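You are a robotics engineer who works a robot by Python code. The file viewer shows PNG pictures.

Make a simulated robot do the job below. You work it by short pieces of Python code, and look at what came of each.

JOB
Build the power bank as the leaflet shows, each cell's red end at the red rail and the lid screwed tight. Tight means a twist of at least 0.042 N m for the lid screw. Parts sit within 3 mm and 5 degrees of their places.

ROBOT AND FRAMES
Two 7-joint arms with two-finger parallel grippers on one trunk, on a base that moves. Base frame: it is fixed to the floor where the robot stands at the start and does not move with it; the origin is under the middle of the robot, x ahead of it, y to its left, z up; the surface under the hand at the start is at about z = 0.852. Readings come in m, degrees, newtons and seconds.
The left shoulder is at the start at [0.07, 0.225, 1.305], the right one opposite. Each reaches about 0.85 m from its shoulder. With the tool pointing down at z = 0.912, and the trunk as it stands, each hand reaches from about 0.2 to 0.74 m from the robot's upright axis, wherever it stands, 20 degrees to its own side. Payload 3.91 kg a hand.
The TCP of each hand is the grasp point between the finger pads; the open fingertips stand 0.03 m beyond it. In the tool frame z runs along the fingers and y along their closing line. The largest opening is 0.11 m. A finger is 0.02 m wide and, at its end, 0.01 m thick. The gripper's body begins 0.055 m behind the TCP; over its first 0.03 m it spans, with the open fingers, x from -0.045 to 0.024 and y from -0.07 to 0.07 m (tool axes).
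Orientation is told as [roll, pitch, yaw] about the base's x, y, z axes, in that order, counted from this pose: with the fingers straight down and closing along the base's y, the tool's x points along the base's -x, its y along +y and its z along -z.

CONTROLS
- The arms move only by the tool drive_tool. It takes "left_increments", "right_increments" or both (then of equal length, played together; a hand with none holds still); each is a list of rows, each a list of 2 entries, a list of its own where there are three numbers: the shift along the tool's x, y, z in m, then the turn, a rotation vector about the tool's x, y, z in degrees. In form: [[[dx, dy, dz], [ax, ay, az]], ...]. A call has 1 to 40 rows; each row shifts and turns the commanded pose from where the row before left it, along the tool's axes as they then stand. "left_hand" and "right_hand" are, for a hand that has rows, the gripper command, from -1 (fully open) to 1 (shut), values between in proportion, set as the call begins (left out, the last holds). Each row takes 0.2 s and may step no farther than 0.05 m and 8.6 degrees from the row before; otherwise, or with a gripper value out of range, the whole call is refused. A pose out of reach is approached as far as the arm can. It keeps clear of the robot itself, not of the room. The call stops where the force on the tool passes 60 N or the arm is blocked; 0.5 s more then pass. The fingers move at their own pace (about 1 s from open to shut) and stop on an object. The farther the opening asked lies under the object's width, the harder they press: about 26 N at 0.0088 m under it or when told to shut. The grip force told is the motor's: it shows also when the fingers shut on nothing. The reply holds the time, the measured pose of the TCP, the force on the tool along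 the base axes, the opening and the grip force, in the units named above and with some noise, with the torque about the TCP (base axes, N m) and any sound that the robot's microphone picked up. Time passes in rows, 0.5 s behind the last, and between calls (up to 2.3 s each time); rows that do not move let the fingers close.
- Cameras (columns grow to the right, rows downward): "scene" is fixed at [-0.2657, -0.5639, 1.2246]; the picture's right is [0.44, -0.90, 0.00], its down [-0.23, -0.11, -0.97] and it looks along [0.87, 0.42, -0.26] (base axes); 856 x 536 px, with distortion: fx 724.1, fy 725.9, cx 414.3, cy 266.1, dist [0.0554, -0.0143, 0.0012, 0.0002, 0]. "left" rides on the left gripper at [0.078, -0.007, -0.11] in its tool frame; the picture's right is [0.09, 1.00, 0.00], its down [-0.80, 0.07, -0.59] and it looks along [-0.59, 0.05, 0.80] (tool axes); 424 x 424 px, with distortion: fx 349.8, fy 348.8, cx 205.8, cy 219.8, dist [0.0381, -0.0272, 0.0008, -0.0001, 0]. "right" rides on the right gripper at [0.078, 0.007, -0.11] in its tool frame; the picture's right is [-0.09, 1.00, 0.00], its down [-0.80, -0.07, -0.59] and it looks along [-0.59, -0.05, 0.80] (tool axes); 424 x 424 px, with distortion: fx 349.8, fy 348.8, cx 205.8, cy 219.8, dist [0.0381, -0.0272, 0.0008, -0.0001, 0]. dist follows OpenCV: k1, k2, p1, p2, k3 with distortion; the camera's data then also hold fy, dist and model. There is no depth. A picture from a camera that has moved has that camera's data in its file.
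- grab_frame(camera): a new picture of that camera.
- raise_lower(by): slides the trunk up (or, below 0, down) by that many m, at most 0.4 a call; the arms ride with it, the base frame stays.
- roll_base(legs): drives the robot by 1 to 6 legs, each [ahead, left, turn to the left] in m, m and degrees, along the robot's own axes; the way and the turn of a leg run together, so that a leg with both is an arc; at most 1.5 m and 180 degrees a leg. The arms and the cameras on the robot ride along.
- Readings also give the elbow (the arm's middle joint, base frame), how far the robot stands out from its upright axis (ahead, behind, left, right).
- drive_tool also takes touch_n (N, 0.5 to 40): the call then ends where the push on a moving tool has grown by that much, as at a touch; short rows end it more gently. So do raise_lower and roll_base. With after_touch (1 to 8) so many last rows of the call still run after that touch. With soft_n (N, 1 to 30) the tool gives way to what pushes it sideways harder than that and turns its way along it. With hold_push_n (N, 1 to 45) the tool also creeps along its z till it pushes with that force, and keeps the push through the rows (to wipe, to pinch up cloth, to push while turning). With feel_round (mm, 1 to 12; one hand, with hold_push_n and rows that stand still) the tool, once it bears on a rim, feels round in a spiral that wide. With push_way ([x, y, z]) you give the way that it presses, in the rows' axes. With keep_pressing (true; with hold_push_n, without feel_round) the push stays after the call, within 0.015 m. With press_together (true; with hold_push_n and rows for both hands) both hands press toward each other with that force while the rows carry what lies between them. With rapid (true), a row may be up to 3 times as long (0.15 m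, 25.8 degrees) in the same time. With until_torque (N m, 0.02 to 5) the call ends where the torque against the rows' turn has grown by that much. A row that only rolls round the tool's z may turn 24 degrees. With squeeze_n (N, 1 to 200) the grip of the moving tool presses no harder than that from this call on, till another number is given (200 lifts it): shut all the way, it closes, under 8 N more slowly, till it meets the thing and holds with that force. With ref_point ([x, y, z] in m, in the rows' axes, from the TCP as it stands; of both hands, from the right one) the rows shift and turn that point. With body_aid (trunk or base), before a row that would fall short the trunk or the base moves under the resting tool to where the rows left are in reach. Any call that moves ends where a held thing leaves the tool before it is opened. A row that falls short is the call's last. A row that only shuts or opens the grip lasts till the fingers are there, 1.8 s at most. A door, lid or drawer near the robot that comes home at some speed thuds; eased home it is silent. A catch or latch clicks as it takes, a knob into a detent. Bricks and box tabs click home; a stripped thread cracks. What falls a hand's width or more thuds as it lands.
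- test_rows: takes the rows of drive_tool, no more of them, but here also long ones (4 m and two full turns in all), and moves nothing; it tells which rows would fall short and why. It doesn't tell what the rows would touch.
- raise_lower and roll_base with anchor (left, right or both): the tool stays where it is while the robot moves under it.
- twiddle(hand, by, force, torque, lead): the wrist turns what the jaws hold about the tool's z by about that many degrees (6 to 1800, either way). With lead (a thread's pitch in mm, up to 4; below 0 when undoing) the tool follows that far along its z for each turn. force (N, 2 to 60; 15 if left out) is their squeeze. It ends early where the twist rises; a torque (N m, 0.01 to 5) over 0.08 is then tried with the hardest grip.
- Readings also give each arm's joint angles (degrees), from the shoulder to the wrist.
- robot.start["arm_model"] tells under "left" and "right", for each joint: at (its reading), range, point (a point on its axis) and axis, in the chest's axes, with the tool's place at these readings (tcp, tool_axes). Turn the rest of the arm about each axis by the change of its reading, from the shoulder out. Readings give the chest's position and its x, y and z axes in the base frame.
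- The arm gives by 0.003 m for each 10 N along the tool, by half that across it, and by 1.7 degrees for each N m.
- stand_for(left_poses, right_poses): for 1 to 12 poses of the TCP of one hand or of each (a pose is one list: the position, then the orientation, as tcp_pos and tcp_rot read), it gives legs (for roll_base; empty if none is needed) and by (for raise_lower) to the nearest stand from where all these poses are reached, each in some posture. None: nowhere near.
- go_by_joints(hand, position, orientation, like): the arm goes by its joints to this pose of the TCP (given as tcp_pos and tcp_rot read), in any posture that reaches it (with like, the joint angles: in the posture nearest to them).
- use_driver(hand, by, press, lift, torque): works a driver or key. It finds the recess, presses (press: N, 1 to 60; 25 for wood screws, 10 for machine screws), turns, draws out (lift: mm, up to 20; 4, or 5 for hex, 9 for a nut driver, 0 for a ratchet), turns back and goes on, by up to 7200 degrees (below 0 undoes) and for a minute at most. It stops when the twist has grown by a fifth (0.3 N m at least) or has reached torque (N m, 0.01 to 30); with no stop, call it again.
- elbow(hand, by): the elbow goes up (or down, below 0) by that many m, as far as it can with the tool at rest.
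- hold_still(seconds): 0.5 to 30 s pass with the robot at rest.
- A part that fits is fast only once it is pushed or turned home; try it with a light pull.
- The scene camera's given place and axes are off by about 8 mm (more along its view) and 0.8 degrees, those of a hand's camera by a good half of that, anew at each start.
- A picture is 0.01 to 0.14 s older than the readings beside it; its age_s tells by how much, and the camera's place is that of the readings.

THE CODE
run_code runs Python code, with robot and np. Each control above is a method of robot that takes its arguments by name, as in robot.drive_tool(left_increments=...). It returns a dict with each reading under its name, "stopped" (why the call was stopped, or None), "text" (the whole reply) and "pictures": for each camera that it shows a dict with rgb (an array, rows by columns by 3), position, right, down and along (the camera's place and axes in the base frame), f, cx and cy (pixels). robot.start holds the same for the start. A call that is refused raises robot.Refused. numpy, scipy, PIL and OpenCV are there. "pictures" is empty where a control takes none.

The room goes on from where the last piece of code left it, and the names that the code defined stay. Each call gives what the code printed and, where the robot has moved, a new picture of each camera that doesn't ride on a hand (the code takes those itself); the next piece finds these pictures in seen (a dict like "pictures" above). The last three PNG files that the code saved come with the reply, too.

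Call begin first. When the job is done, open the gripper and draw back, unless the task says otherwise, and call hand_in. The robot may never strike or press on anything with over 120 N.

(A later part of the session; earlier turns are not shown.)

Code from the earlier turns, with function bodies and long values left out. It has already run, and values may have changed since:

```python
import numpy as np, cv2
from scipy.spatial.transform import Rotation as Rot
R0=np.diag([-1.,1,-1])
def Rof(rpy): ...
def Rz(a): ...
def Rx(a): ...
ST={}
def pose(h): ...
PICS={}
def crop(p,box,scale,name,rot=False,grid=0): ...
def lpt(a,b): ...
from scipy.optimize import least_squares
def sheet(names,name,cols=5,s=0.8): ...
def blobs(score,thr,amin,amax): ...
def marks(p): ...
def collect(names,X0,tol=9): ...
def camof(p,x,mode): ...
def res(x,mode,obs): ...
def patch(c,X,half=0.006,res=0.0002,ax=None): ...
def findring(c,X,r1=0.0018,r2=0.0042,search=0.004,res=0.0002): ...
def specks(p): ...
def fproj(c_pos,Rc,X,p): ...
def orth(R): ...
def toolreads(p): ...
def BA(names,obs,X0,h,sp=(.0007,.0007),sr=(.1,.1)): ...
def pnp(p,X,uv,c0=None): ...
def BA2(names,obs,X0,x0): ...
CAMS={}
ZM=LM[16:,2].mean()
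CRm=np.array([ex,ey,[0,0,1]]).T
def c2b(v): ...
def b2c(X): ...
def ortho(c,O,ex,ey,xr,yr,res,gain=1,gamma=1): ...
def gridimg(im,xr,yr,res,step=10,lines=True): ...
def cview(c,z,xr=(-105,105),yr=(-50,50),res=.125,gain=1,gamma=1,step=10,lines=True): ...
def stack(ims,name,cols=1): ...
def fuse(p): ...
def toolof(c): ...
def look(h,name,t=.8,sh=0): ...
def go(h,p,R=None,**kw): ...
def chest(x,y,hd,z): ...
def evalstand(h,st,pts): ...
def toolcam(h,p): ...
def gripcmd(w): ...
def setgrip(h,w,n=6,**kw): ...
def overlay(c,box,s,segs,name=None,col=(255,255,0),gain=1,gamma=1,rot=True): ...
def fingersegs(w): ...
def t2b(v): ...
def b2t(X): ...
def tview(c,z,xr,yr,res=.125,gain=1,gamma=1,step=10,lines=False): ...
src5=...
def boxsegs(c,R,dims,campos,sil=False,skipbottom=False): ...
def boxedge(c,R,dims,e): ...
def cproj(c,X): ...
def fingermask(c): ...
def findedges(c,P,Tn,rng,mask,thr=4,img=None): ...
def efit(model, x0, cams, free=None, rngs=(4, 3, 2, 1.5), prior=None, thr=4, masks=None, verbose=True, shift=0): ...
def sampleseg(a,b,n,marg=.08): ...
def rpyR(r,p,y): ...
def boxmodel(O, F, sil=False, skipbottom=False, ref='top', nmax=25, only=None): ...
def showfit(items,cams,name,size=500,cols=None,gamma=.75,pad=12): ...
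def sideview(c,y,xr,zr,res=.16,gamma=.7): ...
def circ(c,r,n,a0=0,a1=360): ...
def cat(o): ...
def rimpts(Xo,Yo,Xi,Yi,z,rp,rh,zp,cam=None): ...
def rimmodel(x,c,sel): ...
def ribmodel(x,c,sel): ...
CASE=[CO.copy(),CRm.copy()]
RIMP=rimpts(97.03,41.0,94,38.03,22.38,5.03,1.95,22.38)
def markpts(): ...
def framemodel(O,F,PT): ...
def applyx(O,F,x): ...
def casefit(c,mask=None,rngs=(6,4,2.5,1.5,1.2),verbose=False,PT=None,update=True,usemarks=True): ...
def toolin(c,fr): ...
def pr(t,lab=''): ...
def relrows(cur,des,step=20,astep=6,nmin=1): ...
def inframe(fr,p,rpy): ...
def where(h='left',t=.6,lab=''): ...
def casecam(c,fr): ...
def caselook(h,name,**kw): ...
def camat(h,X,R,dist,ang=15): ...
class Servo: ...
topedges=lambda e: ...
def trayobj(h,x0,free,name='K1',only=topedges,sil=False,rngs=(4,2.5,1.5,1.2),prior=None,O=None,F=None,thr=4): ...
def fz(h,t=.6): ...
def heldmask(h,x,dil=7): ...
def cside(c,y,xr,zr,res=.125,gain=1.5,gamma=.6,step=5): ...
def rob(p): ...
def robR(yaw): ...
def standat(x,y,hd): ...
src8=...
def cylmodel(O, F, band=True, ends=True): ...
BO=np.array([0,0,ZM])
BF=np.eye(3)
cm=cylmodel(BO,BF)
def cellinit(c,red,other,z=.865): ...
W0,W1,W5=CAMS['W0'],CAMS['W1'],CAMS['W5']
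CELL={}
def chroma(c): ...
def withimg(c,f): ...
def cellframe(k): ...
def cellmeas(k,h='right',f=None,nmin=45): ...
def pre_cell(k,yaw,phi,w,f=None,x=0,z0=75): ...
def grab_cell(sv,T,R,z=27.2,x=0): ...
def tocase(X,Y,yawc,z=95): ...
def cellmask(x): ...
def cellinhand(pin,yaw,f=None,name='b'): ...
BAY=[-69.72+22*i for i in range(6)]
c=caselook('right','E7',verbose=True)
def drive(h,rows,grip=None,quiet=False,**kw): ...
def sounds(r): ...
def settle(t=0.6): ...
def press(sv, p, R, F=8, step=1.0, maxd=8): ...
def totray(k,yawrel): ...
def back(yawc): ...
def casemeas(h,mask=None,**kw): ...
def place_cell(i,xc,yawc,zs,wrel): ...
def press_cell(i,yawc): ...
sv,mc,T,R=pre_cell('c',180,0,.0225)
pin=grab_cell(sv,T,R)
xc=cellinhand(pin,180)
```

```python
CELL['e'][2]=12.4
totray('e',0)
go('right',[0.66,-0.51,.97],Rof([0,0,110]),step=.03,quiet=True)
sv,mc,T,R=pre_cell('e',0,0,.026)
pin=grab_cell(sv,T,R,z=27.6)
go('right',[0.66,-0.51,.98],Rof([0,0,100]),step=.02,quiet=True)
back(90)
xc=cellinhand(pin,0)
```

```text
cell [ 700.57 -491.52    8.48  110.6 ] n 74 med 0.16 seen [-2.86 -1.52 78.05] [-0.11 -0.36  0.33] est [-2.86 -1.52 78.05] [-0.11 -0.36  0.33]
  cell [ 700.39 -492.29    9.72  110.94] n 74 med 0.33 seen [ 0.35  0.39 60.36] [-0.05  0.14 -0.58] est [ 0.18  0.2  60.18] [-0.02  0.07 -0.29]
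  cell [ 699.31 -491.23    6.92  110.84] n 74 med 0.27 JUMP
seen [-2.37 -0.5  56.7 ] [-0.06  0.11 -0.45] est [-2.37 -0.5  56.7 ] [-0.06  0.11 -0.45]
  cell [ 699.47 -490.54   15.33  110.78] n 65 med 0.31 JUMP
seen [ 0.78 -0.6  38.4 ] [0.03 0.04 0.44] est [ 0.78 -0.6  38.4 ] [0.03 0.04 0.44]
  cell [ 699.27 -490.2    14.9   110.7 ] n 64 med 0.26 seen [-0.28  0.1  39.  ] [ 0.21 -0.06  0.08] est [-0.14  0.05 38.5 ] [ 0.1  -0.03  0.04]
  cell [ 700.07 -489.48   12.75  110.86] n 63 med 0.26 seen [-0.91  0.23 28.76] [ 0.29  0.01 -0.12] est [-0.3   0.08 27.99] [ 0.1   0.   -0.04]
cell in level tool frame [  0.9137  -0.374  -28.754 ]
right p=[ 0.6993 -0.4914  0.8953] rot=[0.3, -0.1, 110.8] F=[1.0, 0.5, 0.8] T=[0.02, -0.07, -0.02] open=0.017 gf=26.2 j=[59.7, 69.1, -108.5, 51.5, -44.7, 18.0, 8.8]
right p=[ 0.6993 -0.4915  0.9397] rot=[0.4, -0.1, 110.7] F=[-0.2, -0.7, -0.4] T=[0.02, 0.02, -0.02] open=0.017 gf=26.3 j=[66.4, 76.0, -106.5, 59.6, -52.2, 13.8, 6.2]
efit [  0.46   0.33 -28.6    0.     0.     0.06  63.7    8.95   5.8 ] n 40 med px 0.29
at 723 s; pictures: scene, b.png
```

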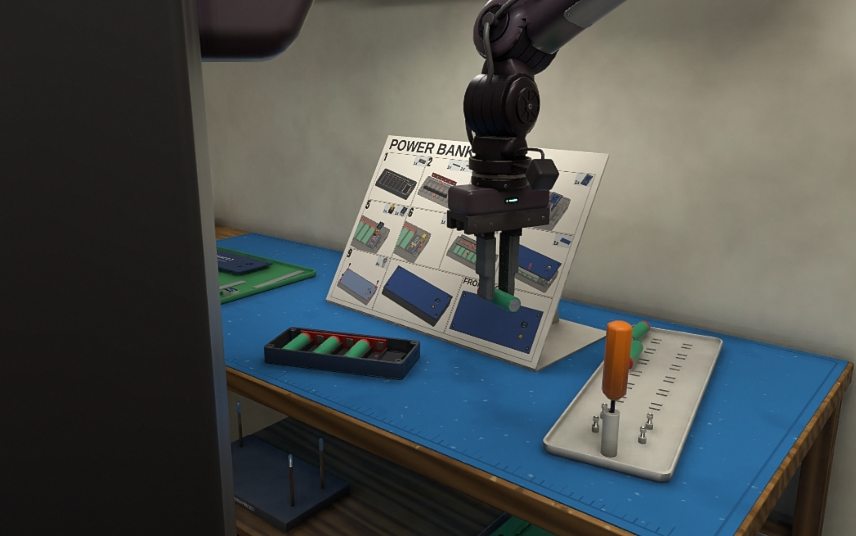

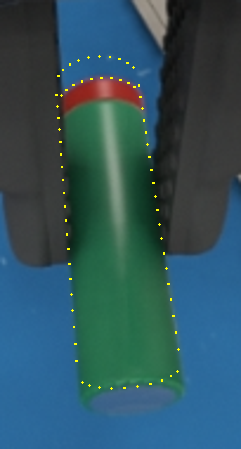

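```python
src5=src5.replace("if prior is not None: o.append(((y-np.array(x0))/np.array(prior))[free])","if prior is not None: o.append(np.tile(((y-np.array(x0))/np.array(prior))[free]/5,25))")
src5=src5.replace("efit.med=np.median(np.abs(s.fun))*.35;efit.n=len(s.fun)","nd=int(sum(d[3].sum() for d in data));efit.med=np.median(np.abs(s.fun[:nd]))*.35 if nd else 9;efit.n=nd")
src5=src5.replace("if verbose: print('efit',x.round(2),'n',len(s.fun),'med px',round(np.median(np.abs(s.fun))*.35,2)","nd=int(sum(d[3].sum() for d in data))\n    if verbose: print('efit',x.round(2),'n',nd,'med px',round(np.median(np.abs(s.fun[:nd]))*.35,2)")
exec(src5);open('h5.py','w').write(src5)
xc=cellinhand([-6,0,-28.4],0,name='a')
xc2=cellinhand([-6,0,-28.4],0,f=chroma,name='b')
```

```text
efit [ -4.08   0.34 -29.65   0.     0.     0.22  63.7    8.95   5.8 ] n 44 med px 0.16
efit [ -4.01   0.27 -29.72   0.     0.     0.22  63.7    8.95   5.8 ] n 45 med px 0.28
at 725 s; pictures: scene, a.png, b.png
```

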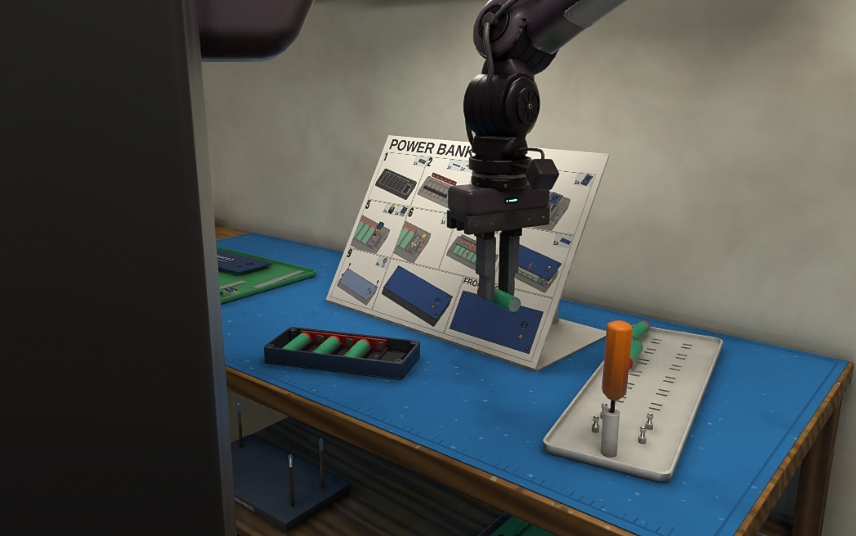

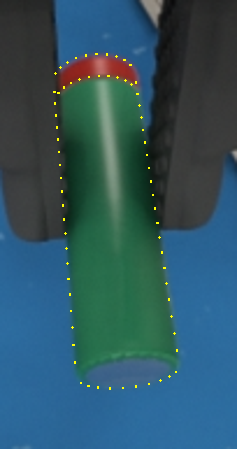

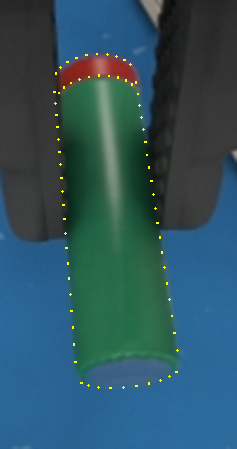

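```python
P,Rt=pose('right');go('right',[0.48,-0.25,.94],Rof([0,0,50]),step=.012,astep=5,quiet=True)
go('right',*inframe(CASE,[BAY[1]+30,3,90],[0,0,90]),step=.012,astep=5)
xc=cellinhand(xc,0,f=chroma,name='b')
place_cell(1,xc,90,(55,52.5,51),.022)
press_cell(1,90)
```

```text
right p=[ 0.4895 -0.0711  0.9396] rot=[0.0, -0.3, 8.3] F=[-0.1, -0.5, -0.5] T=[0.01, 0.02, 0.0] open=0.017 gf=25.9 j=[66.3, 37.6, -96.6, 88.3, -67.7, -18.4, 167.6]
efit [ -4.12   0.43 -29.71   0.     0.    -0.03  63.7    8.95   5.8 ] n 45 med px 0.42
  case [-0.9  1.3 -0.3] -0.2 n 116 med 0.18 F [-0.07, -0.02, -0.64] seen [-48.14   2.29  94.3 ] [-0.09  0.14 89.98] est [-48.14   2.29  94.3 ] [-0.09  0.14 89.98]
  case [-1.   1.6 -0.5] -0.27 n 113 med 0.16 F [-0.42, 0.4, -0.44] seen [-47.76   4.18  79.66] [-0.18  0.12 89.96] est [-47.74   3.85  78.83] [-0.09  0.06 89.98]
  case [-1.8  1.3 -0.6] -0.14 n 110 med 0.19 F [0.08, -0.22, -0.4] seen [-47.74   4.03  70.22] [ 0.37  0.04 90.03] est [-47.73   3.69  70.07] [ 0.12  0.01 90.01]
  case [-1.3  0.  -0.3] -0.09 n 108 med 0.19 F [0.1, 0.07, -0.41] seen [-48.17   3.3   64.33] [ 0.34 -0.04 90.02] est [-47.83   3.47  64.08] [ 0.09 -0.01 90.01]
  case [-1.3  1.2  0.1] -0.11 n 108 med 0.18 F [0.12, -0.1, -0.6] seen [-48.46   3.65  59.34] [-0.2  -0.08 90.01] est [-47.87   3.55  59.07] [-0.04 -0.02 90.  ]
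  case [-1.1  1.  -0. ] -0.11 n 106 med 0.18 F [0.06, 0.15, -0.48] seen [-48.15   3.92  55.35] [-0.16 -0.06 90.03] est [-47.81   3.6   55.07] [-0.03 -0.01 90.01]
  case [-1.   1.  -0.8] -0.16 n 106 med 0.17 F [0.18, 0.19, -0.3] seen [-47.94   4.24  52.53] [-0.2  -0.07 90.04] est [-47.76   3.67  52.51] [-0.04 -0.01 90.01]
  case [-0.7  1.   0.3] -0.06 n 103 med 0.16 F [0.07, 0.07, -0.28] seen [-48.1    3.25  51.51] [-0.2  -0.1  90.04] est [-47.8    3.47  51.1 ] [-0.04 -0.02 90.01]
  case [-2.   0.6  0.1] -0.18 n 119 med 0.2 F [0.14, 0.05, -0.11] seen [-47.98   3.49  65.82] [ 0.24  0.07 90.03] est [-47.98   3.49  65.82] [ 0.24  0.07 90.03]
  case [-1.2  0.4 -0.6] -0.16 n 119 med 0.17 F [0.2, 0.19, -0.01] seen [-47.61  -0.59  57.72] [-0.29  0.05 90.02] est [-47.66  -0.3   57.36] [-0.15  0.02 90.01]
>> ['heard: snap']
  case [-0.6  1.2 -0.6] -0.12 n 117 med 0.17 F [0.78, 0.11, 2.6] depth 2.4 z [-47.9    0.36  50.28]
  case [-0.7  1.2 -0.7] -0.11 n 117 med 0.17 F [0.35, -0.39, 4.7] depth 3.5999999999999996 z [-47.9    0.31  50.17]
  case [-0.7  1.2 -0.6] -0.11 n 117 med 0.19 F [0.71, -1.18, 7.72] depth 4.8 z [-48.02   0.31  50.12]
at 757 s; pictures: scene, b.png, a.png
```

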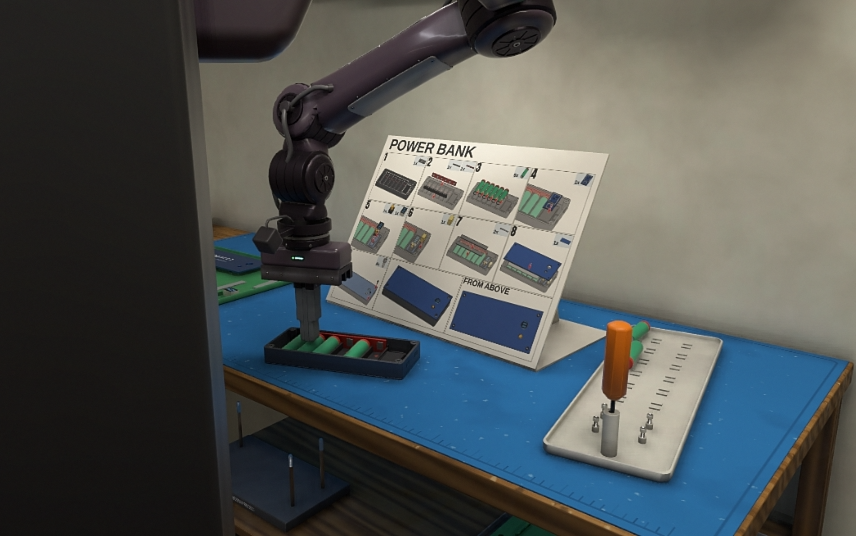

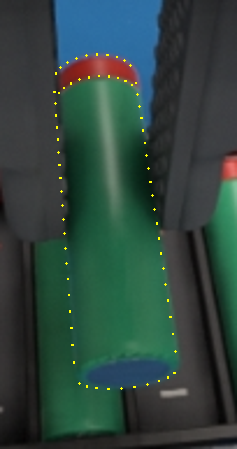

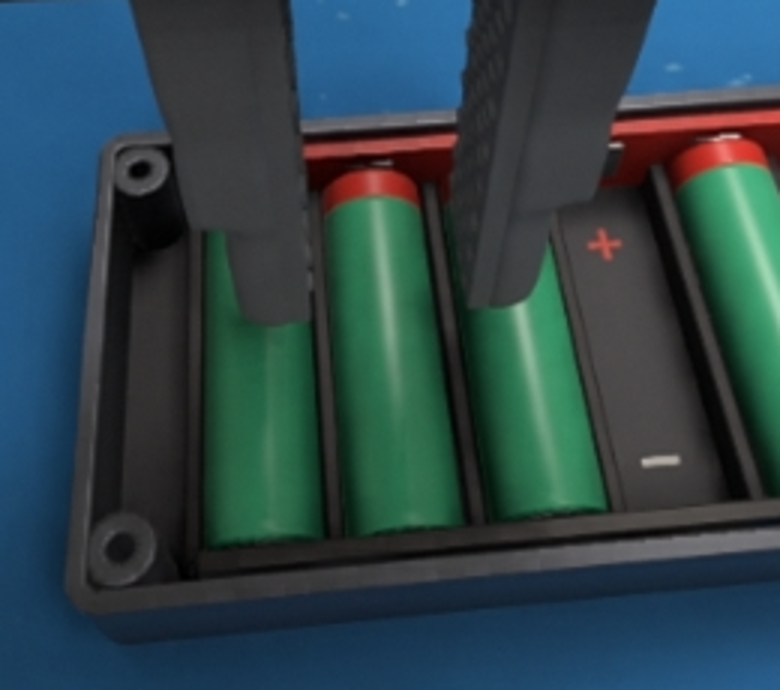

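```python
def cellmeas(k,h='right',f=None,nmin=40):
    def meas():
        c=look(h,'K1');x0=CELL[k].copy();best=None
        for d in(0,-3,3):
            xi=x0.copy();xi[:2]+=d*np.array([np.cos(np.radians(x0[5])),np.sin(np.radians(x0[5]))])
            x=efit(cm,xi,[withimg(c,f) if f else c],free=[0,1,5],rngs=(4,3,2,1.5),prior=[3,3,.3,1,1,3,1,1,1],verbose=False,masks=[fingermask(c)],thr=6)
            P,Tn,_=cm(x,c,None);e,n,ok=findedges(withimg(c,chroma),P[40:],Tn[40:],1.5,fingermask(c),12)
            sc=(ok&(np.linalg.norm(e-cproj(c,P[40:]),axis=1)<1.2)).sum()
            if best is None or sc>best[0]+2: best=(sc,x,efit.n,efit.med)
        sc,x,n,med=best
        meas.x=x;meas.c=c;print('  cell',x[[0,1,2,5]].round(2),'n',n,'med',round(med,2),'ends',sc,end=' ')
        if n<nmin or med>.7 or np.linalg.norm(x[:2]-x0[:2])>4.5 or sc<12:
            showfit([(cm,x)],[c],'a',700,pad=80,gamma=1);raise RuntimeError('bad cell fit')
        CELL[k][[0,1,5]]=x[[0,1,5]]
        return toolin(c,applyx(BO,BF,[x[0],x[1],x[2],0,0,x[5]]))
    return meas
CELL['d'][2]=12.3
totray('d',180)
go('right',[0.6,-0.48,.97],Rx(10)@Rof([0,0,0]),step=.03,quiet=True)
sv,mc,T,R=pre_cell('d',180,-12,.023)
print(ST['right_tcp_rot'])
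showfit([(cm,mc.x)],[mc.c],'a',500,pad=40,gamma=1)
```

```text
cell [ 639.24 -436.33   12.3   177.32] n 70 med 0.14 ends 25 seen [-1.96 15.45 73.4 ] [  11.9    -0.21 -179.02] est [-1.96 15.45 73.4 ] [  11.9    -0.21 -179.02]
  cell [ 639.17 -435.7    12.3   177.14] n 70 med 0.22 ends 26 seen [ 0.58 12.46 58.39] [  12.34    0.27 -179.87] est [ 0.29 12.47 58.54] [  12.17    0.13 -179.93]
  cell [ 638.75 -437.03   12.3   176.93] n 70 med 0.24 ends 27 seen [ 1.29 10.12 51.65] [  12.07   -0.27 -179.62] est [ 0.43 10.72 51.78] [  12.02   -0.09 -179.87]
  cell [ 639.13 -436.71   12.3   176.75] n 70 med 0.18 ends 27 seen [ 1.14  9.89 46.94] [  11.82    0.25 -179.99] est [ 0.28  9.8  46.22] [  11.95    0.06 -180.  ]
[12.1, -0.1, -3.2]
at 772 s; pictures: scene, a.png
```

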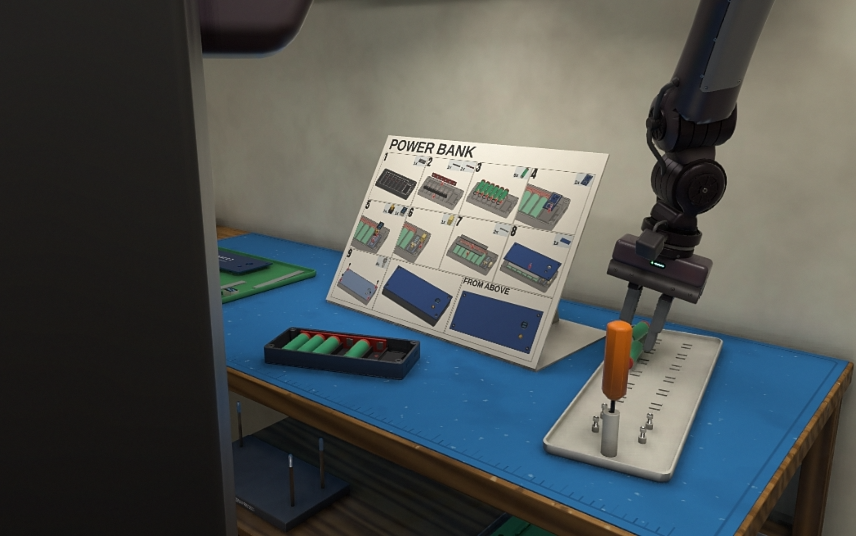

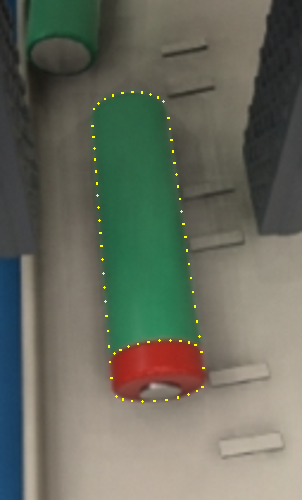

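```python
pin=grab_cell(sv,T,R,z=27.2)
go('right',[0.6,-0.48,.97],Rof([5,0,0]),step=.02,quiet=True)
back(-90)
xc=cellinhand(pin,180)
assert efit.med<.35 and abs(xc[0]-pin[0])<1.5
place_cell(3,xc,-90,(55,52.5,51),.022)
press_cell(3,-90)
```

```text
cell [ 638.85 -436.62   12.3   176.61] n 70 med 0.26 ends 25 seen [ 0.63  7.25 36.48] [  12.11   -0.17 -179.76] est [ 0.13  7.77 37.03] [  12.02   -0.03 -179.95]
  cell [ 639.8  -437.17   12.3   176.69] n 70 med 0.21 ends 25 seen [ 1.37  5.57 27.19] [  12.     -0.15 -179.9 ] est [ 0.27  5.64 26.72] [  12.     -0.03 -179.98]
cell in level tool frame [  1.3102  -0.2032 -27.7567]
right p=[ 0.6381 -0.4427  0.8914] rot=[12.0, 0.0, -3.2] F=[-0.6, -0.4, 2.1] T=[0.03, 0.02, 0.02] open=0.0172 gf=26.1 j=[55.3, 79.9, -106.9, 72.9, -31.0, 16.7, 130.3]
right p=[ 0.6376 -0.4526  0.9389] rot=[12.0, 0.0, -3.2] F=[0.2, 0.0, 0.2] T=[-0.03, -0.02, -0.02] open=0.0172 gf=25.9 j=[59.3, 87.4, -103.4, 79.4, -38.7, 15.5, 127.0]
efit [  1.44  -0.03 -28.1    0.     0.   179.44  63.7    8.95   5.8 ] n 45 med px 0.19
  case [-1.6  1.6 -0.3] -0.14 n 193 med 0.16 F [0.08, -0.02, -0.46] seen [-4.16  0.4  92.86] [  0.2    0.01 -90.18] est [-4.16  0.4  92.86] [  0.2    0.01 -90.18]
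  case [-1.6  1.4  0.4] -0.08 n 193 med 0.17 F [-0.13, -0.21, -0.81] seen [-2.87  1.81 77.92] [ -0.21  -0.23 -89.69] est [-3.29  1.32 77.96] [ -0.11  -0.12 -89.85]
  case [-0.6  1.2 -0.2] -0.14 n 189 med 0.16 F [0.25, -0.47, -0.44] seen [-2.86  0.83 69.58] [ -0.22  -0.22 -89.7 ] est [-3.43  0.83 69.86] [ -0.07  -0.07 -89.9 ]
  case [-2.3  0.9  0.1] -0.07 n 179 med 0.15 F [-0.23, 0.18, -0.51] seen [-3.51  0.15 63.99] [  0.01   0.06 -90.07] est [-3.67  0.67 64.  ] [  0.     0.02 -90.02]
  case [-0.5  1.  -0.3] -0.13 n 164 med 0.14 F [0.18, -0.2, -0.77] seen [-3.6   1.03 58.7 ] [  0.04   0.07 -90.06] est [-3.7   0.87 58.94] [  0.01   0.01 -90.01]
  case [-0.7  1.4 -0.4] -0.07 n 152 med 0.14 F [-0.1, -0.15, -0.68] seen [-4.01  1.07 55.79] [  0.02   0.07 -90.06] est [-3.78  0.88 55.16] [  0.     0.01 -90.01]
  case [-0.9  1.2  0.5] -0.1 n 144 med 0.12 F [-0.03, 0.11, -0.43] seen [-4.36  1.25 52.82] [  0.03   0.1  -90.05] est [-3.85  0.92 52.56] [  0.01   0.02 -90.01]
  case [-1.1  0.2 -0.1] -0.08 n 139 med 0.14 F [0.3, -0.04, -0.31] seen [-3.47  0.69 51.  ] [ -0.03   0.08 -90.08] est [-3.67  0.81 51.  ] [ -0.01   0.02 -90.02]
  case [-1.1  1.2 -0.2] -0.13 n 194 med 0.15 F [-0.07, 0.52, -0.15] seen [-3.84  0.96 65.64] [  0.08  -0.02 -90.07] est [-3.84  0.96 65.64] [  0.08  -0.02 -90.07]
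  case [-0.7  0.5  0.3] -0.09 n 167 med 0.13 F [0.17, -0.03, -0.4] seen [-3.91  0.38 57.53] [  0.07  -0.04 -90.06] est [-3.82  0.19 57.26] [  0.03  -0.02 -90.03]
>> ['heard: snap']
  case [-0.8  1.7 -0.1] -0.12 n 143 med 0.15 F [-0.24, 0.39, 2.15] depth 2.4 z [-4.15  0.18 50.28]
  case [-0.7  1.6 -0.1] -0.16 n 142 med 0.11 F [-0.33, -0.36, 4.48] depth 3.5999999999999996 z [-4.21  0.18 50.08]
  case [-0.7  1.7 -0.1] -0.13 n 141 med 0.11 F [-0.85, 0.21, 6.98] depth 4.8 z [-4.14  0.18 49.98]
at 813 s; pictures: scene, b.png, a.png
```

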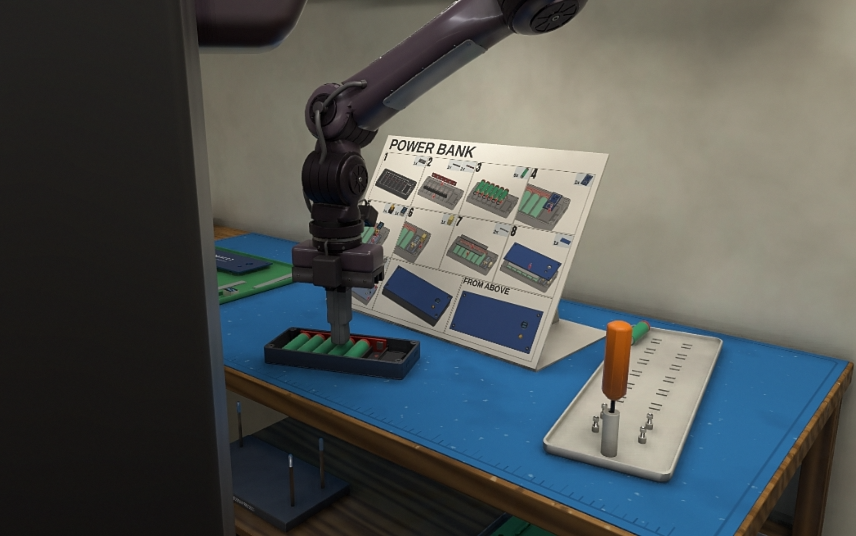

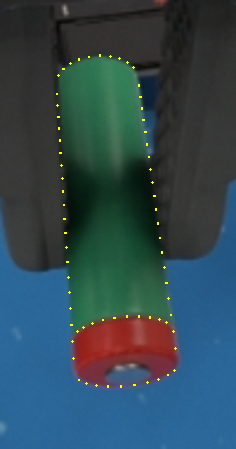

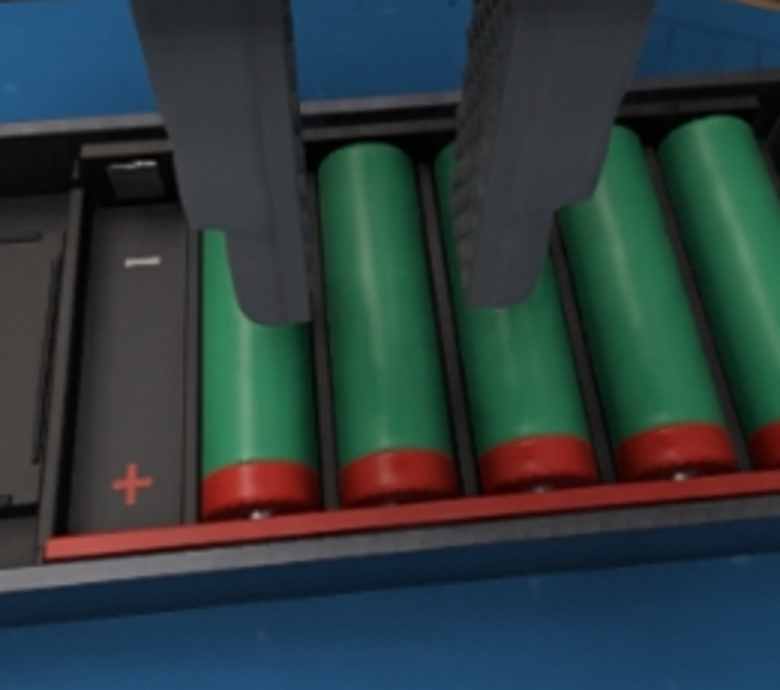

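```python
totray('f',0)
go('right',[0.68,-0.47,.97],Rof([12,0,-5]),grip=gripcmd(.09),step=.03,quiet=True);c1=look('right','W7')
go('right',[0.71,-0.46,.96],Rof([0,0,0])@Rx(0) if False else Rx(12)@Rof([0,0,60]),step=.03,quiet=True);c2=look('right','W8')
x0=CELL['f'].copy();x0[:3]=[725,-429,12.4]
x=efit(cm,x0,[withimg(k,chroma) for k in(c1,c2,W1,CAMS['W2'])],free=[0,1,2,4,5],prior=[3,3,2,1,2,3,1,1,1],masks=[fingermask(k) for k in(c1,c2,W1,CAMS['W2'])],shift=.3,thr=10)
showfit([(cm,x)],efit.cams[:2],'a',650,pad=35,gamma=1)
def rimm(x,c,sel):
    P,T=sampleseg([.64,x[0]/1000,ZM+x[2]/1000],[.70,x[1]/1000,ZM+x[2]/1000],25);return P,T,0
xr_=efit(rimm,[-404,-407.5,9],[c1,c2,W1,CAMS['W2'],W0],rngs=(5,3,2),thr=25)
```

```text
efit [ 732.16 -426.52    0.51    0.      1.29   -9.54   63.7     8.95    5.8 ] n 280 med px 0.18 shift [[-3.01, -0.01, -0.01], [6.34, 0.96, -10.33], [0.14, -0.11, 0.18], [-0.23, -3.87, 0.01]]
efit [-408.79 -411.97   11.29] n 122 med px 0.13
at 826 s; pictures: scene, a.png
```

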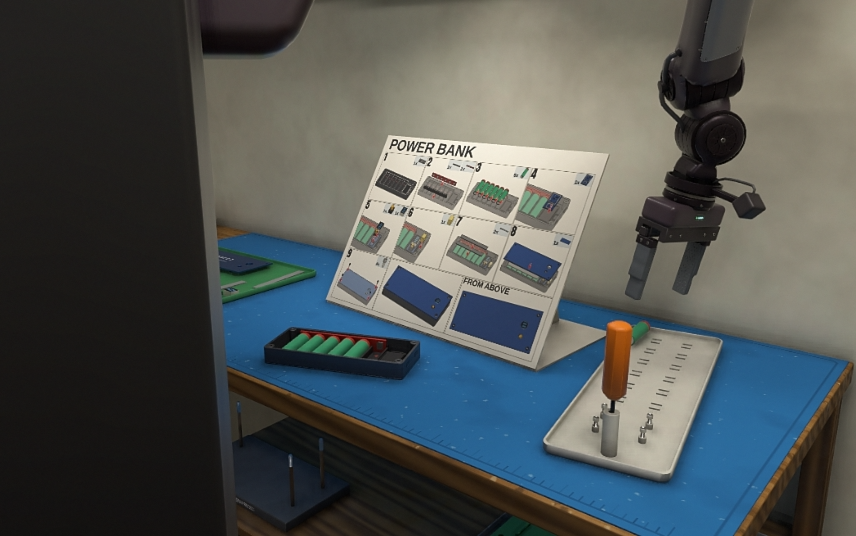

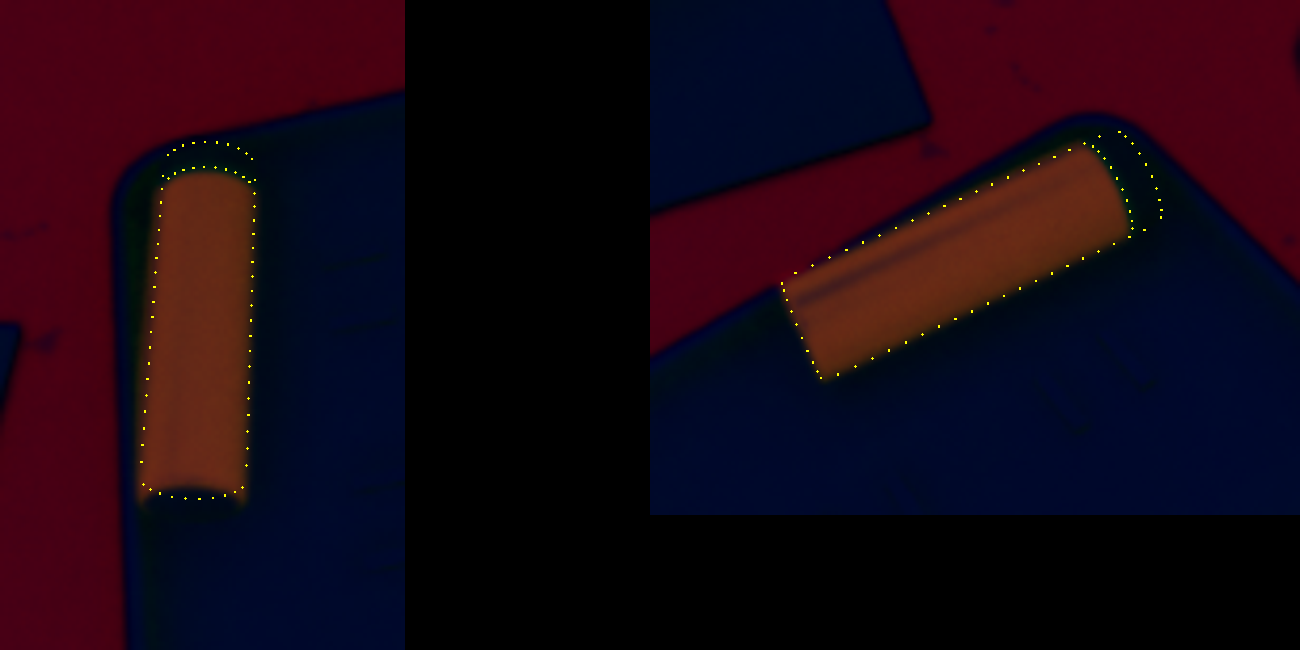

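```python
src8=src8.replace("if vis else","if (vis and s>0) else");exec(src8);open('h8.py','w').write(src8)
hcm=cylmodel(np.zeros(3),R0)
src5=src5.replace("if shift: o.append(s_.ravel()/shift)","if shift: o.append(np.tile(s_.ravel()/shift/5,25))");exec(src5);open('h5.py','w').write(src5)
ks=(c1,c2,W1,CAMS['W2'])
x=efit(cm,x0,[withimg(k,chroma) for k in ks],free=[0,1,2,4,5],prior=[3,3,2,1,2,3,1,1,1],masks=[fingermask(k) for k in ks],shift=.3,thr=10)
showfit([(cm,x)],[c1,c2],'a',500,pad=35,gamma=1)
```

```text
efit [ 724.28 -428.61   13.8     0.     -0.51   -9.98   63.7     8.95    5.8 ] n 280 med px 0.23 shift [[-0.57, -0.17, -0.48], [-0.31, 0.21, 0.2], [0.25, 0.0, 0.05], [0.67, -0.04, 0.17]]
at 826 s; pictures: a.png
```

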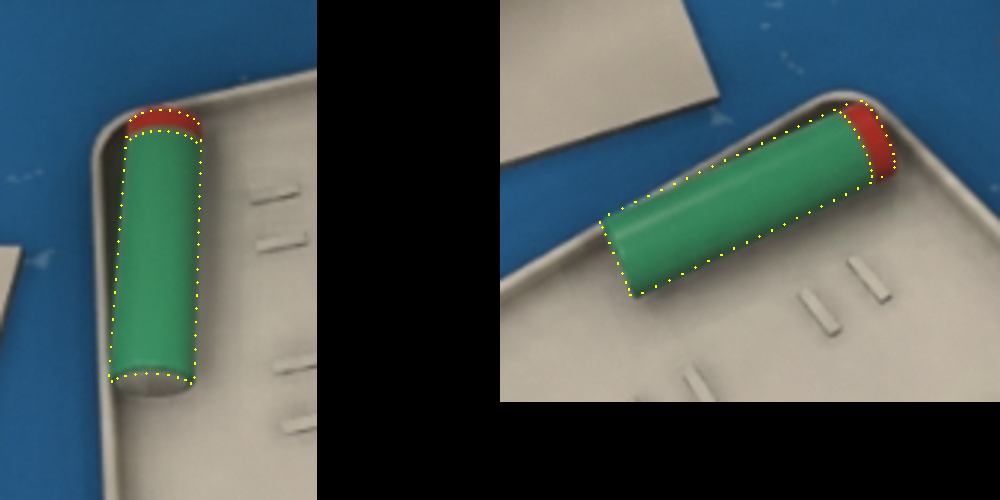

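```python
CELL['f']=np.array([724.8,-428.6,12.4,0,0,-10,63.7,8.95,5.8])
go('right',[0.70,-0.47,.96],Rof([13,0,-8]),step=.03,quiet=True)
sv,mc,T,R=pre_cell('f',0,14,.023,f=chroma)
print(ST['right_tcp_rot'])
showfit([(cm,mc.x)],[mc.c],'a',500,pad=40,gamma=1)
```

```text
cell [ 724.02 -428.48   12.4    -9.95] n 70 med 0.33 ends 29 seen [  1.23 -19.3   73.16] [13.93 -0.16  0.2 ] est [  1.23 -19.3   73.16] [13.93 -0.16  0.2 ]
  cell [ 724.6  -428.84   12.4   -10.01] n 70 med 0.34 ends 29 seen [  0.3  -14.06  58.2 ] [14.29  0.26 -0.25] est [  0.15 -14.29  58.21] [14.14  0.13 -0.13]
  cell [ 724.68 -428.83   12.4   -10.09] n 70 med 0.37 ends 29 seen [ -0.26 -12.21  50.52] [14.34  0.22 -0.16] est [ -0.09 -12.62  51.12] [14.11  0.07 -0.05]
  cell [ 724.15 -428.64   12.4    -9.92] n 70 med 0.39 ends 28 seen [ -0.66 -10.74  45.17] [13.84  0.01 -0.4 ] est [ -0.16 -11.21  45.5 ] [13.96  0.   -0.1 ]
[13.9, 0.1, -10.4]
at 835 s; pictures: scene, a.png
```

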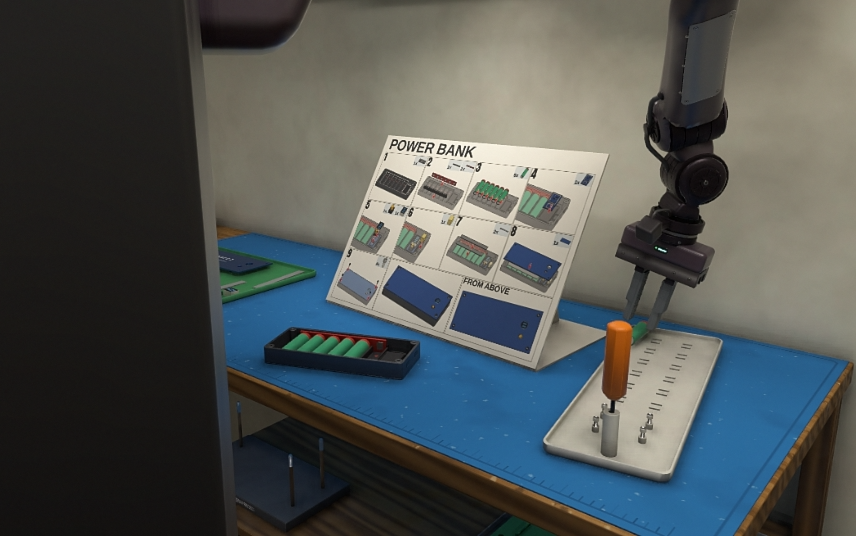

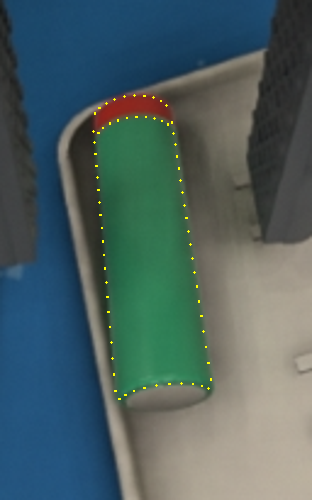

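```python
pin=grab_cell(sv,T,R,z=27.4)
go('right',[0.69,-0.49,.97],Rof([10,0,-5]),step=.02,quiet=True)
go('right',[0.6,-0.49,.98],Rof([3,0,0]),step=.02,quiet=True)
back(90)
xc=cellinhand(pin,0)
xc=cellinhand(pin,0,f=chroma)
```

```text
cell [ 723.91 -428.7    12.4   -10.59] n 70 med 0.66 ends 23 seen [ 0.05 -8.26 36.53] [13.9   0.12  0.3 ] est [ 0.01 -9.01 36.8 ] [13.98  0.02  0.06]
  cell [ 725.04 -428.38   12.4   -10.72] n 69 med 0.5 ends 26 seen [-0.04 -6.1  26.03] [13.89  0.12  0.5 ] est [-0.01 -6.52 26.48] [13.98  0.02  0.1 ]
cell in level tool frame [  0.1475  -0.3295 -26.7337]
right p=[ 0.7238 -0.4348  0.8907] rot=[13.8, 0.2, -9.9] F=[0.5, 0.0, 0.8] T=[0.07, -0.02, 0.0] open=0.017 gf=25.8 j=[53.8, 65.4, -101.1, 45.3, -36.9, 28.8, 129.9]
right p=[ 0.7219 -0.4461  0.9386] rot=[13.8, 0.2, -9.9] F=[0.0, 0.4, -0.5] T=[0.0, 0.02, -0.03] open=0.017 gf=25.5 j=[59.1, 73.5, -99.6, 54.4, -43.4, 25.7, 127.1]
efit [ -0.71   0.08 -26.37   0.     0.    -0.45  63.7    8.95   5.8 ] n 42 med px 0.23
efit [ -0.56   0.31 -26.28   0.     0.     0.76  63.7    8.95   5.8 ] n 44 med px 0.38
at 851 s; pictures: scene, b.png
```

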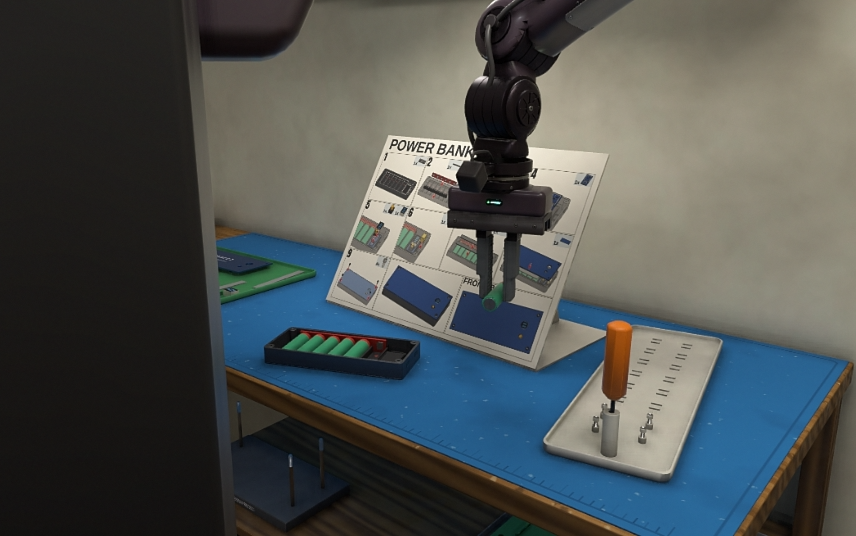

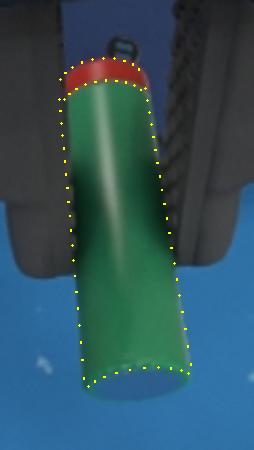

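```python
xc[0]=-0.75
place_cell(5,xc,90,(55,52.5,50.8),.022)
press_cell(5,90)
go('right',*inframe(CASE,[0,25,130],[0,5,90]),grip=-1,step=.025,quiet=True)
c=caselook('right','E9',verbose=True)
stack([cview(c,16,gain=1.3,gamma=.75,res=.16,lines=False)],'b')
```

```text
case [-1.6  1.3 -0.5] -0.12 n 114 med 0.18 F [0.2, 0.05, -0.52] seen [40.97 -0.07 94.27] [-0.3  -0.13 90.11] est [40.97 -0.07 94.27] [-0.3  -0.13 90.11]
  case [-1.8  1.   0.3] -0.16 n 110 med 0.2 F [0.37, 0.3, -0.71] seen [40.36  0.29 78.12] [ 0.06  0.14 90.11] est [40.32  0.22 78.06] [ 0.03  0.07 90.06]
  case [-0.5  1.  -0.2] -0.15 n 106 med 0.18 F [-0.22, -0.11, -0.53] seen [40.38  0.86 69.74] [ 0.07  0.22 90.11] est [40.31  0.39 69.91] [ 0.02  0.07 90.04]
  case [-0.7  0.5 -0.8] -0.11 n 106 med 0.18 F [-0.24, -0.01, -0.47] seen [40.04  0.02 63.96] [ 0.05  0.23 90.09] est [40.22  0.12 63.99] [ 0.01  0.06 90.02]
  case [-1.7  0.3 -1.4] -0.1 n 104 med 0.15 F [-0.15, 0.0, -0.56] seen [40.14  0.14 59.06] [ 0.11  0.26 90.12] est [40.25  0.15 59.01] [ 0.02  0.05 90.02]
  case [-1.1  0.8 -0.6] -0.17 n 108 med 0.16 F [0.05, 0.01, -0.57] seen [39.34  0.07 54.91] [ 0.33 -0.16 90.15] est [40.09  0.13 54.98] [ 0.07 -0.03 90.03]
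  case [-0.9  1.3 -1.1] -0.14 n 105 med 0.17 F [-0.01, -0.11, -0.3] seen [39.32 -0.23 52.58] [ 0.29 -0.14 90.11] est [40.09  0.07 52.52] [ 0.06 -0.03 90.02]
  case [-1.4  0.3 -0. ] -0.21 n 103 med 0.14 F [-0.2, -0.26, -0.21] seen [40.07  0.18 51.61] [-0.14 -0.33 90.16] est [40.24  0.16 50.96] [-0.03 -0.07 90.03]
  case [ 1.8  3.  -5.8] -0.18 n 127 med 0.13 F [0.14, 0.01, -0.18] Traceback (most recent call last):
  File "code85", line 4, in <module>
    press_cell(5,90)
    ~~~~~~~~~~^^^^^^
  File "code73", line 26, in press_cell
    sv=Servo('right',casemeas('right'));sv.path([[X,0,57]],RP)
                                        ~~~~~~~^^^^^^^^^^^^^^^
  File "code73", line 8, in meas
    showfit([(framemodel(*fr,RIMP),np.zeros(6))],[c],'a',800);CASE[:]=old;raise RuntimeError('doubtful case fit')
                                                                          ^^^^^^^^^^^^^^^^^^^^^^^^^^^^^^^^^^^^^^^
RuntimeError: doubtful case fit
at 869 s; pictures: scene, a.png
```

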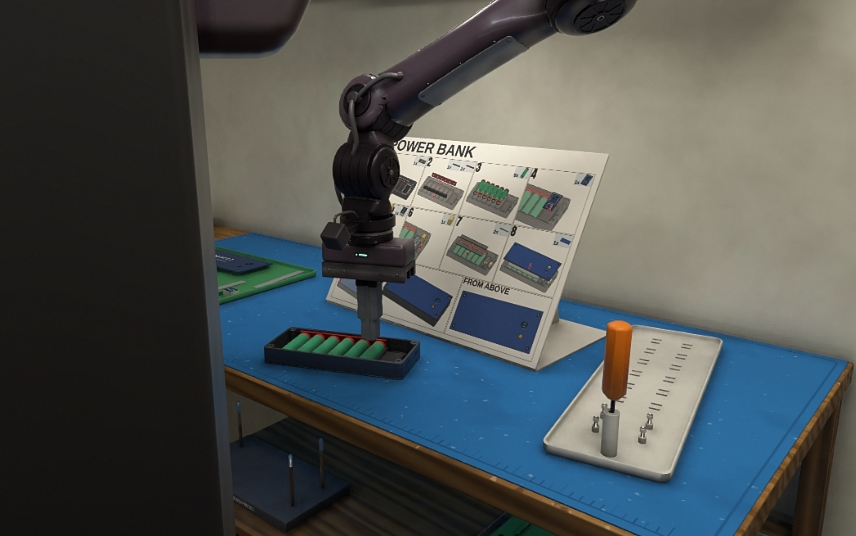

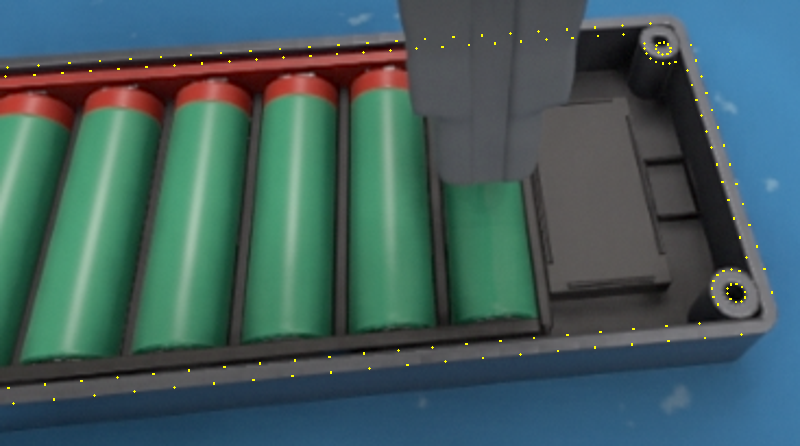

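```python
src9=r'''
POSTS=np.array([[-89.45,-32.48,22.38],[89.45,-32.48,22.38],[-89.45,32.48,22.38],[89.45,32.48,22.38]])
def casefit(c,mask=None,verbose=False,PT=None,update=True,search=.004,posts=None,ringthr=.75):
    O,F=CASE;PT=PT or RIMP;m=fingermask(c) if mask is None else mask|fingermask(c);posts=POSTS if posts is None else posts
    ids=[];pts=[]
    for i in range(4):
        X=O+F@posts[i]/1000;u=np.round(cproj(c,X)[0]).astype(int)
        if not(8<u[0]<416 and 8<u[1]<250) or m[u[1]-5:u[1]+6,u[0]-5:u[0]+6].any(): continue
        Y,sc=findring(c,X,search=search)
        if sc>ringthr: ids.append(i);pts.append(cproj(c,Y)[0])
    rngs=(3,2,1.5,1.2)
    if ids:
        def f(x):
            O2,F2=applyx(O,F,x);return np.r_[((cproj(c,O2+posts[ids]@F2.T/1000)-pts)/.3).ravel(),x/np.array([3,3,.4,.01,.01,.4])]
        x0=least_squares(f,np.zeros(6)).x;O,F=applyx(O,F,np.r_[x0[:3],0,0,x0[5]]);rngs=(2,1.5,1.2)
    x=efit(framemodel(O,F,PT),np.zeros(6),[c],rngs=rngs,prior=[1.5,1.5,.5,.05,.05,.5],masks=[m],verbose=False)
    O2,F2=applyx(O,F,x);casefit.rings=len(ids)
    if verbose: print('case',b2c(O2).round(2),Rot.from_matrix(CRm.T@F2).as_euler('xyz',degrees=True).round(2),'n',efit.n,'med',round(efit.med,2),'rings',ids,x.round(2))
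    if update: CASE[:]=[np.array([O2[0],O2[1],.8*CASE[0][2]+.2*O2[2]]),Rz(np.degrees(np.arctan2(F2[1,0],F2[0,0])))]
    return O2,F2
def findring(c,X,r1=0.0018,r2=0.0042,search=0.004,res=0.0002):
    im,uv=patch(c,X,r2+search,res)
    g=im.astype(np.float32).mean(2);n=int(round(r2/res));yy,xx=np.mgrid[-n:n+1,-n:n+1]*res;rr=np.hypot(xx,yy)
    T=np.where(rr<r1,0.,1.).astype(np.float32);T=cv2.GaussianBlur(T,(0,0),1.5);M=(rr<=r2).astype(np.float32)
    m=cv2.matchTemplate(g,T,cv2.TM_CCOEFF_NORMED,mask=M);m=np.nan_to_num(m,posinf=0,neginf=0)
    iy,ix=np.unravel_index(m.argmax(),m.shape)
    if not(0<iy<m.shape[0]-1 and 0<ix<m.shape[1]-1): return None,0
    dx=.5*(m[iy,ix-1]-m[iy,ix+1])/(m[iy,ix-1]-2*m[iy,ix]+m[iy,ix+1]);dy=.5*(m[iy-1,ix]-m[iy+1,ix])/(m[iy-1,ix]-2*m[iy,ix]+m[iy+1,ix])
    ns=(m.shape[0]-1)/2
    return np.array(X)+np.array([ix+dx-ns,iy+dy-ns,0])*res,m.max()
'''
open('h9.py','w').write(src9);exec(src9)
casefit(CAMS['K1'],verbose=True,update=False)
press_cell(5,90)
go('right',*inframe(CASE,[0,25,130],[0,5,90]),grip=-1,step=.025,quiet=True)
c=caselook('right','E9',verbose=True)
stack([cview(c,16,gain=1.3,gamma=.75,res=.16,lines=False)],'b')
```

```text
case [-0.62  1.46  0.23] [ 0.01  0.02 -0.22] n 127 med 0.16 rings [1, 3] [-0.17 -0.12  0.5   0.01  0.02 -0.02]
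  case [-0.6  1.5  0.2] -0.22 n 127 med 0.16 F [-0.01, -0.23, -0.09] seen [40.39 -0.64 65.8 ] [-0.19 -0.2  90.15] est [40.39 -0.64 65.8 ] [-0.19 -0.2  90.15]
  case [-1.1  0.8 -0.8] -0.2 n 124 med 0.16 F [-0.07, -0.11, 0.1] seen [40.19  0.4  57.21] [ 0.07  0.05 89.72] est [40.24  0.2  57.1 ] [ 0.04  0.02 89.86]
>> ['heard: snap']
  case [-0.7  1.2 -0.5] -0.12 n 123 med 0.16 F [0.87, 0.36, 2.45] depth 2.4 z [40.4   0.38 50.55]
  case [-0.7  1.1 -0.5] -0.12 n 123 med 0.16 F [-0.12, -0.5, 5.22] depth 3.5999999999999996 z [40.34  0.37 50.5 ]
  case [-0.6  1.2 -0.5] -0.12 n 123 med 0.17 F [0.06, -0.78, 7.72] depth 4.8 z [40.33  0.35 50.47]
case [-1.31  0.59 -0.06] [-0.02 -0.03 -0.13] n 211 med 0.11 rings [0, 1, 2, 3] [ 0.01  0.    0.1  -0.02 -0.03 -0.01]
at 881 s; pictures: scene, b.png
```

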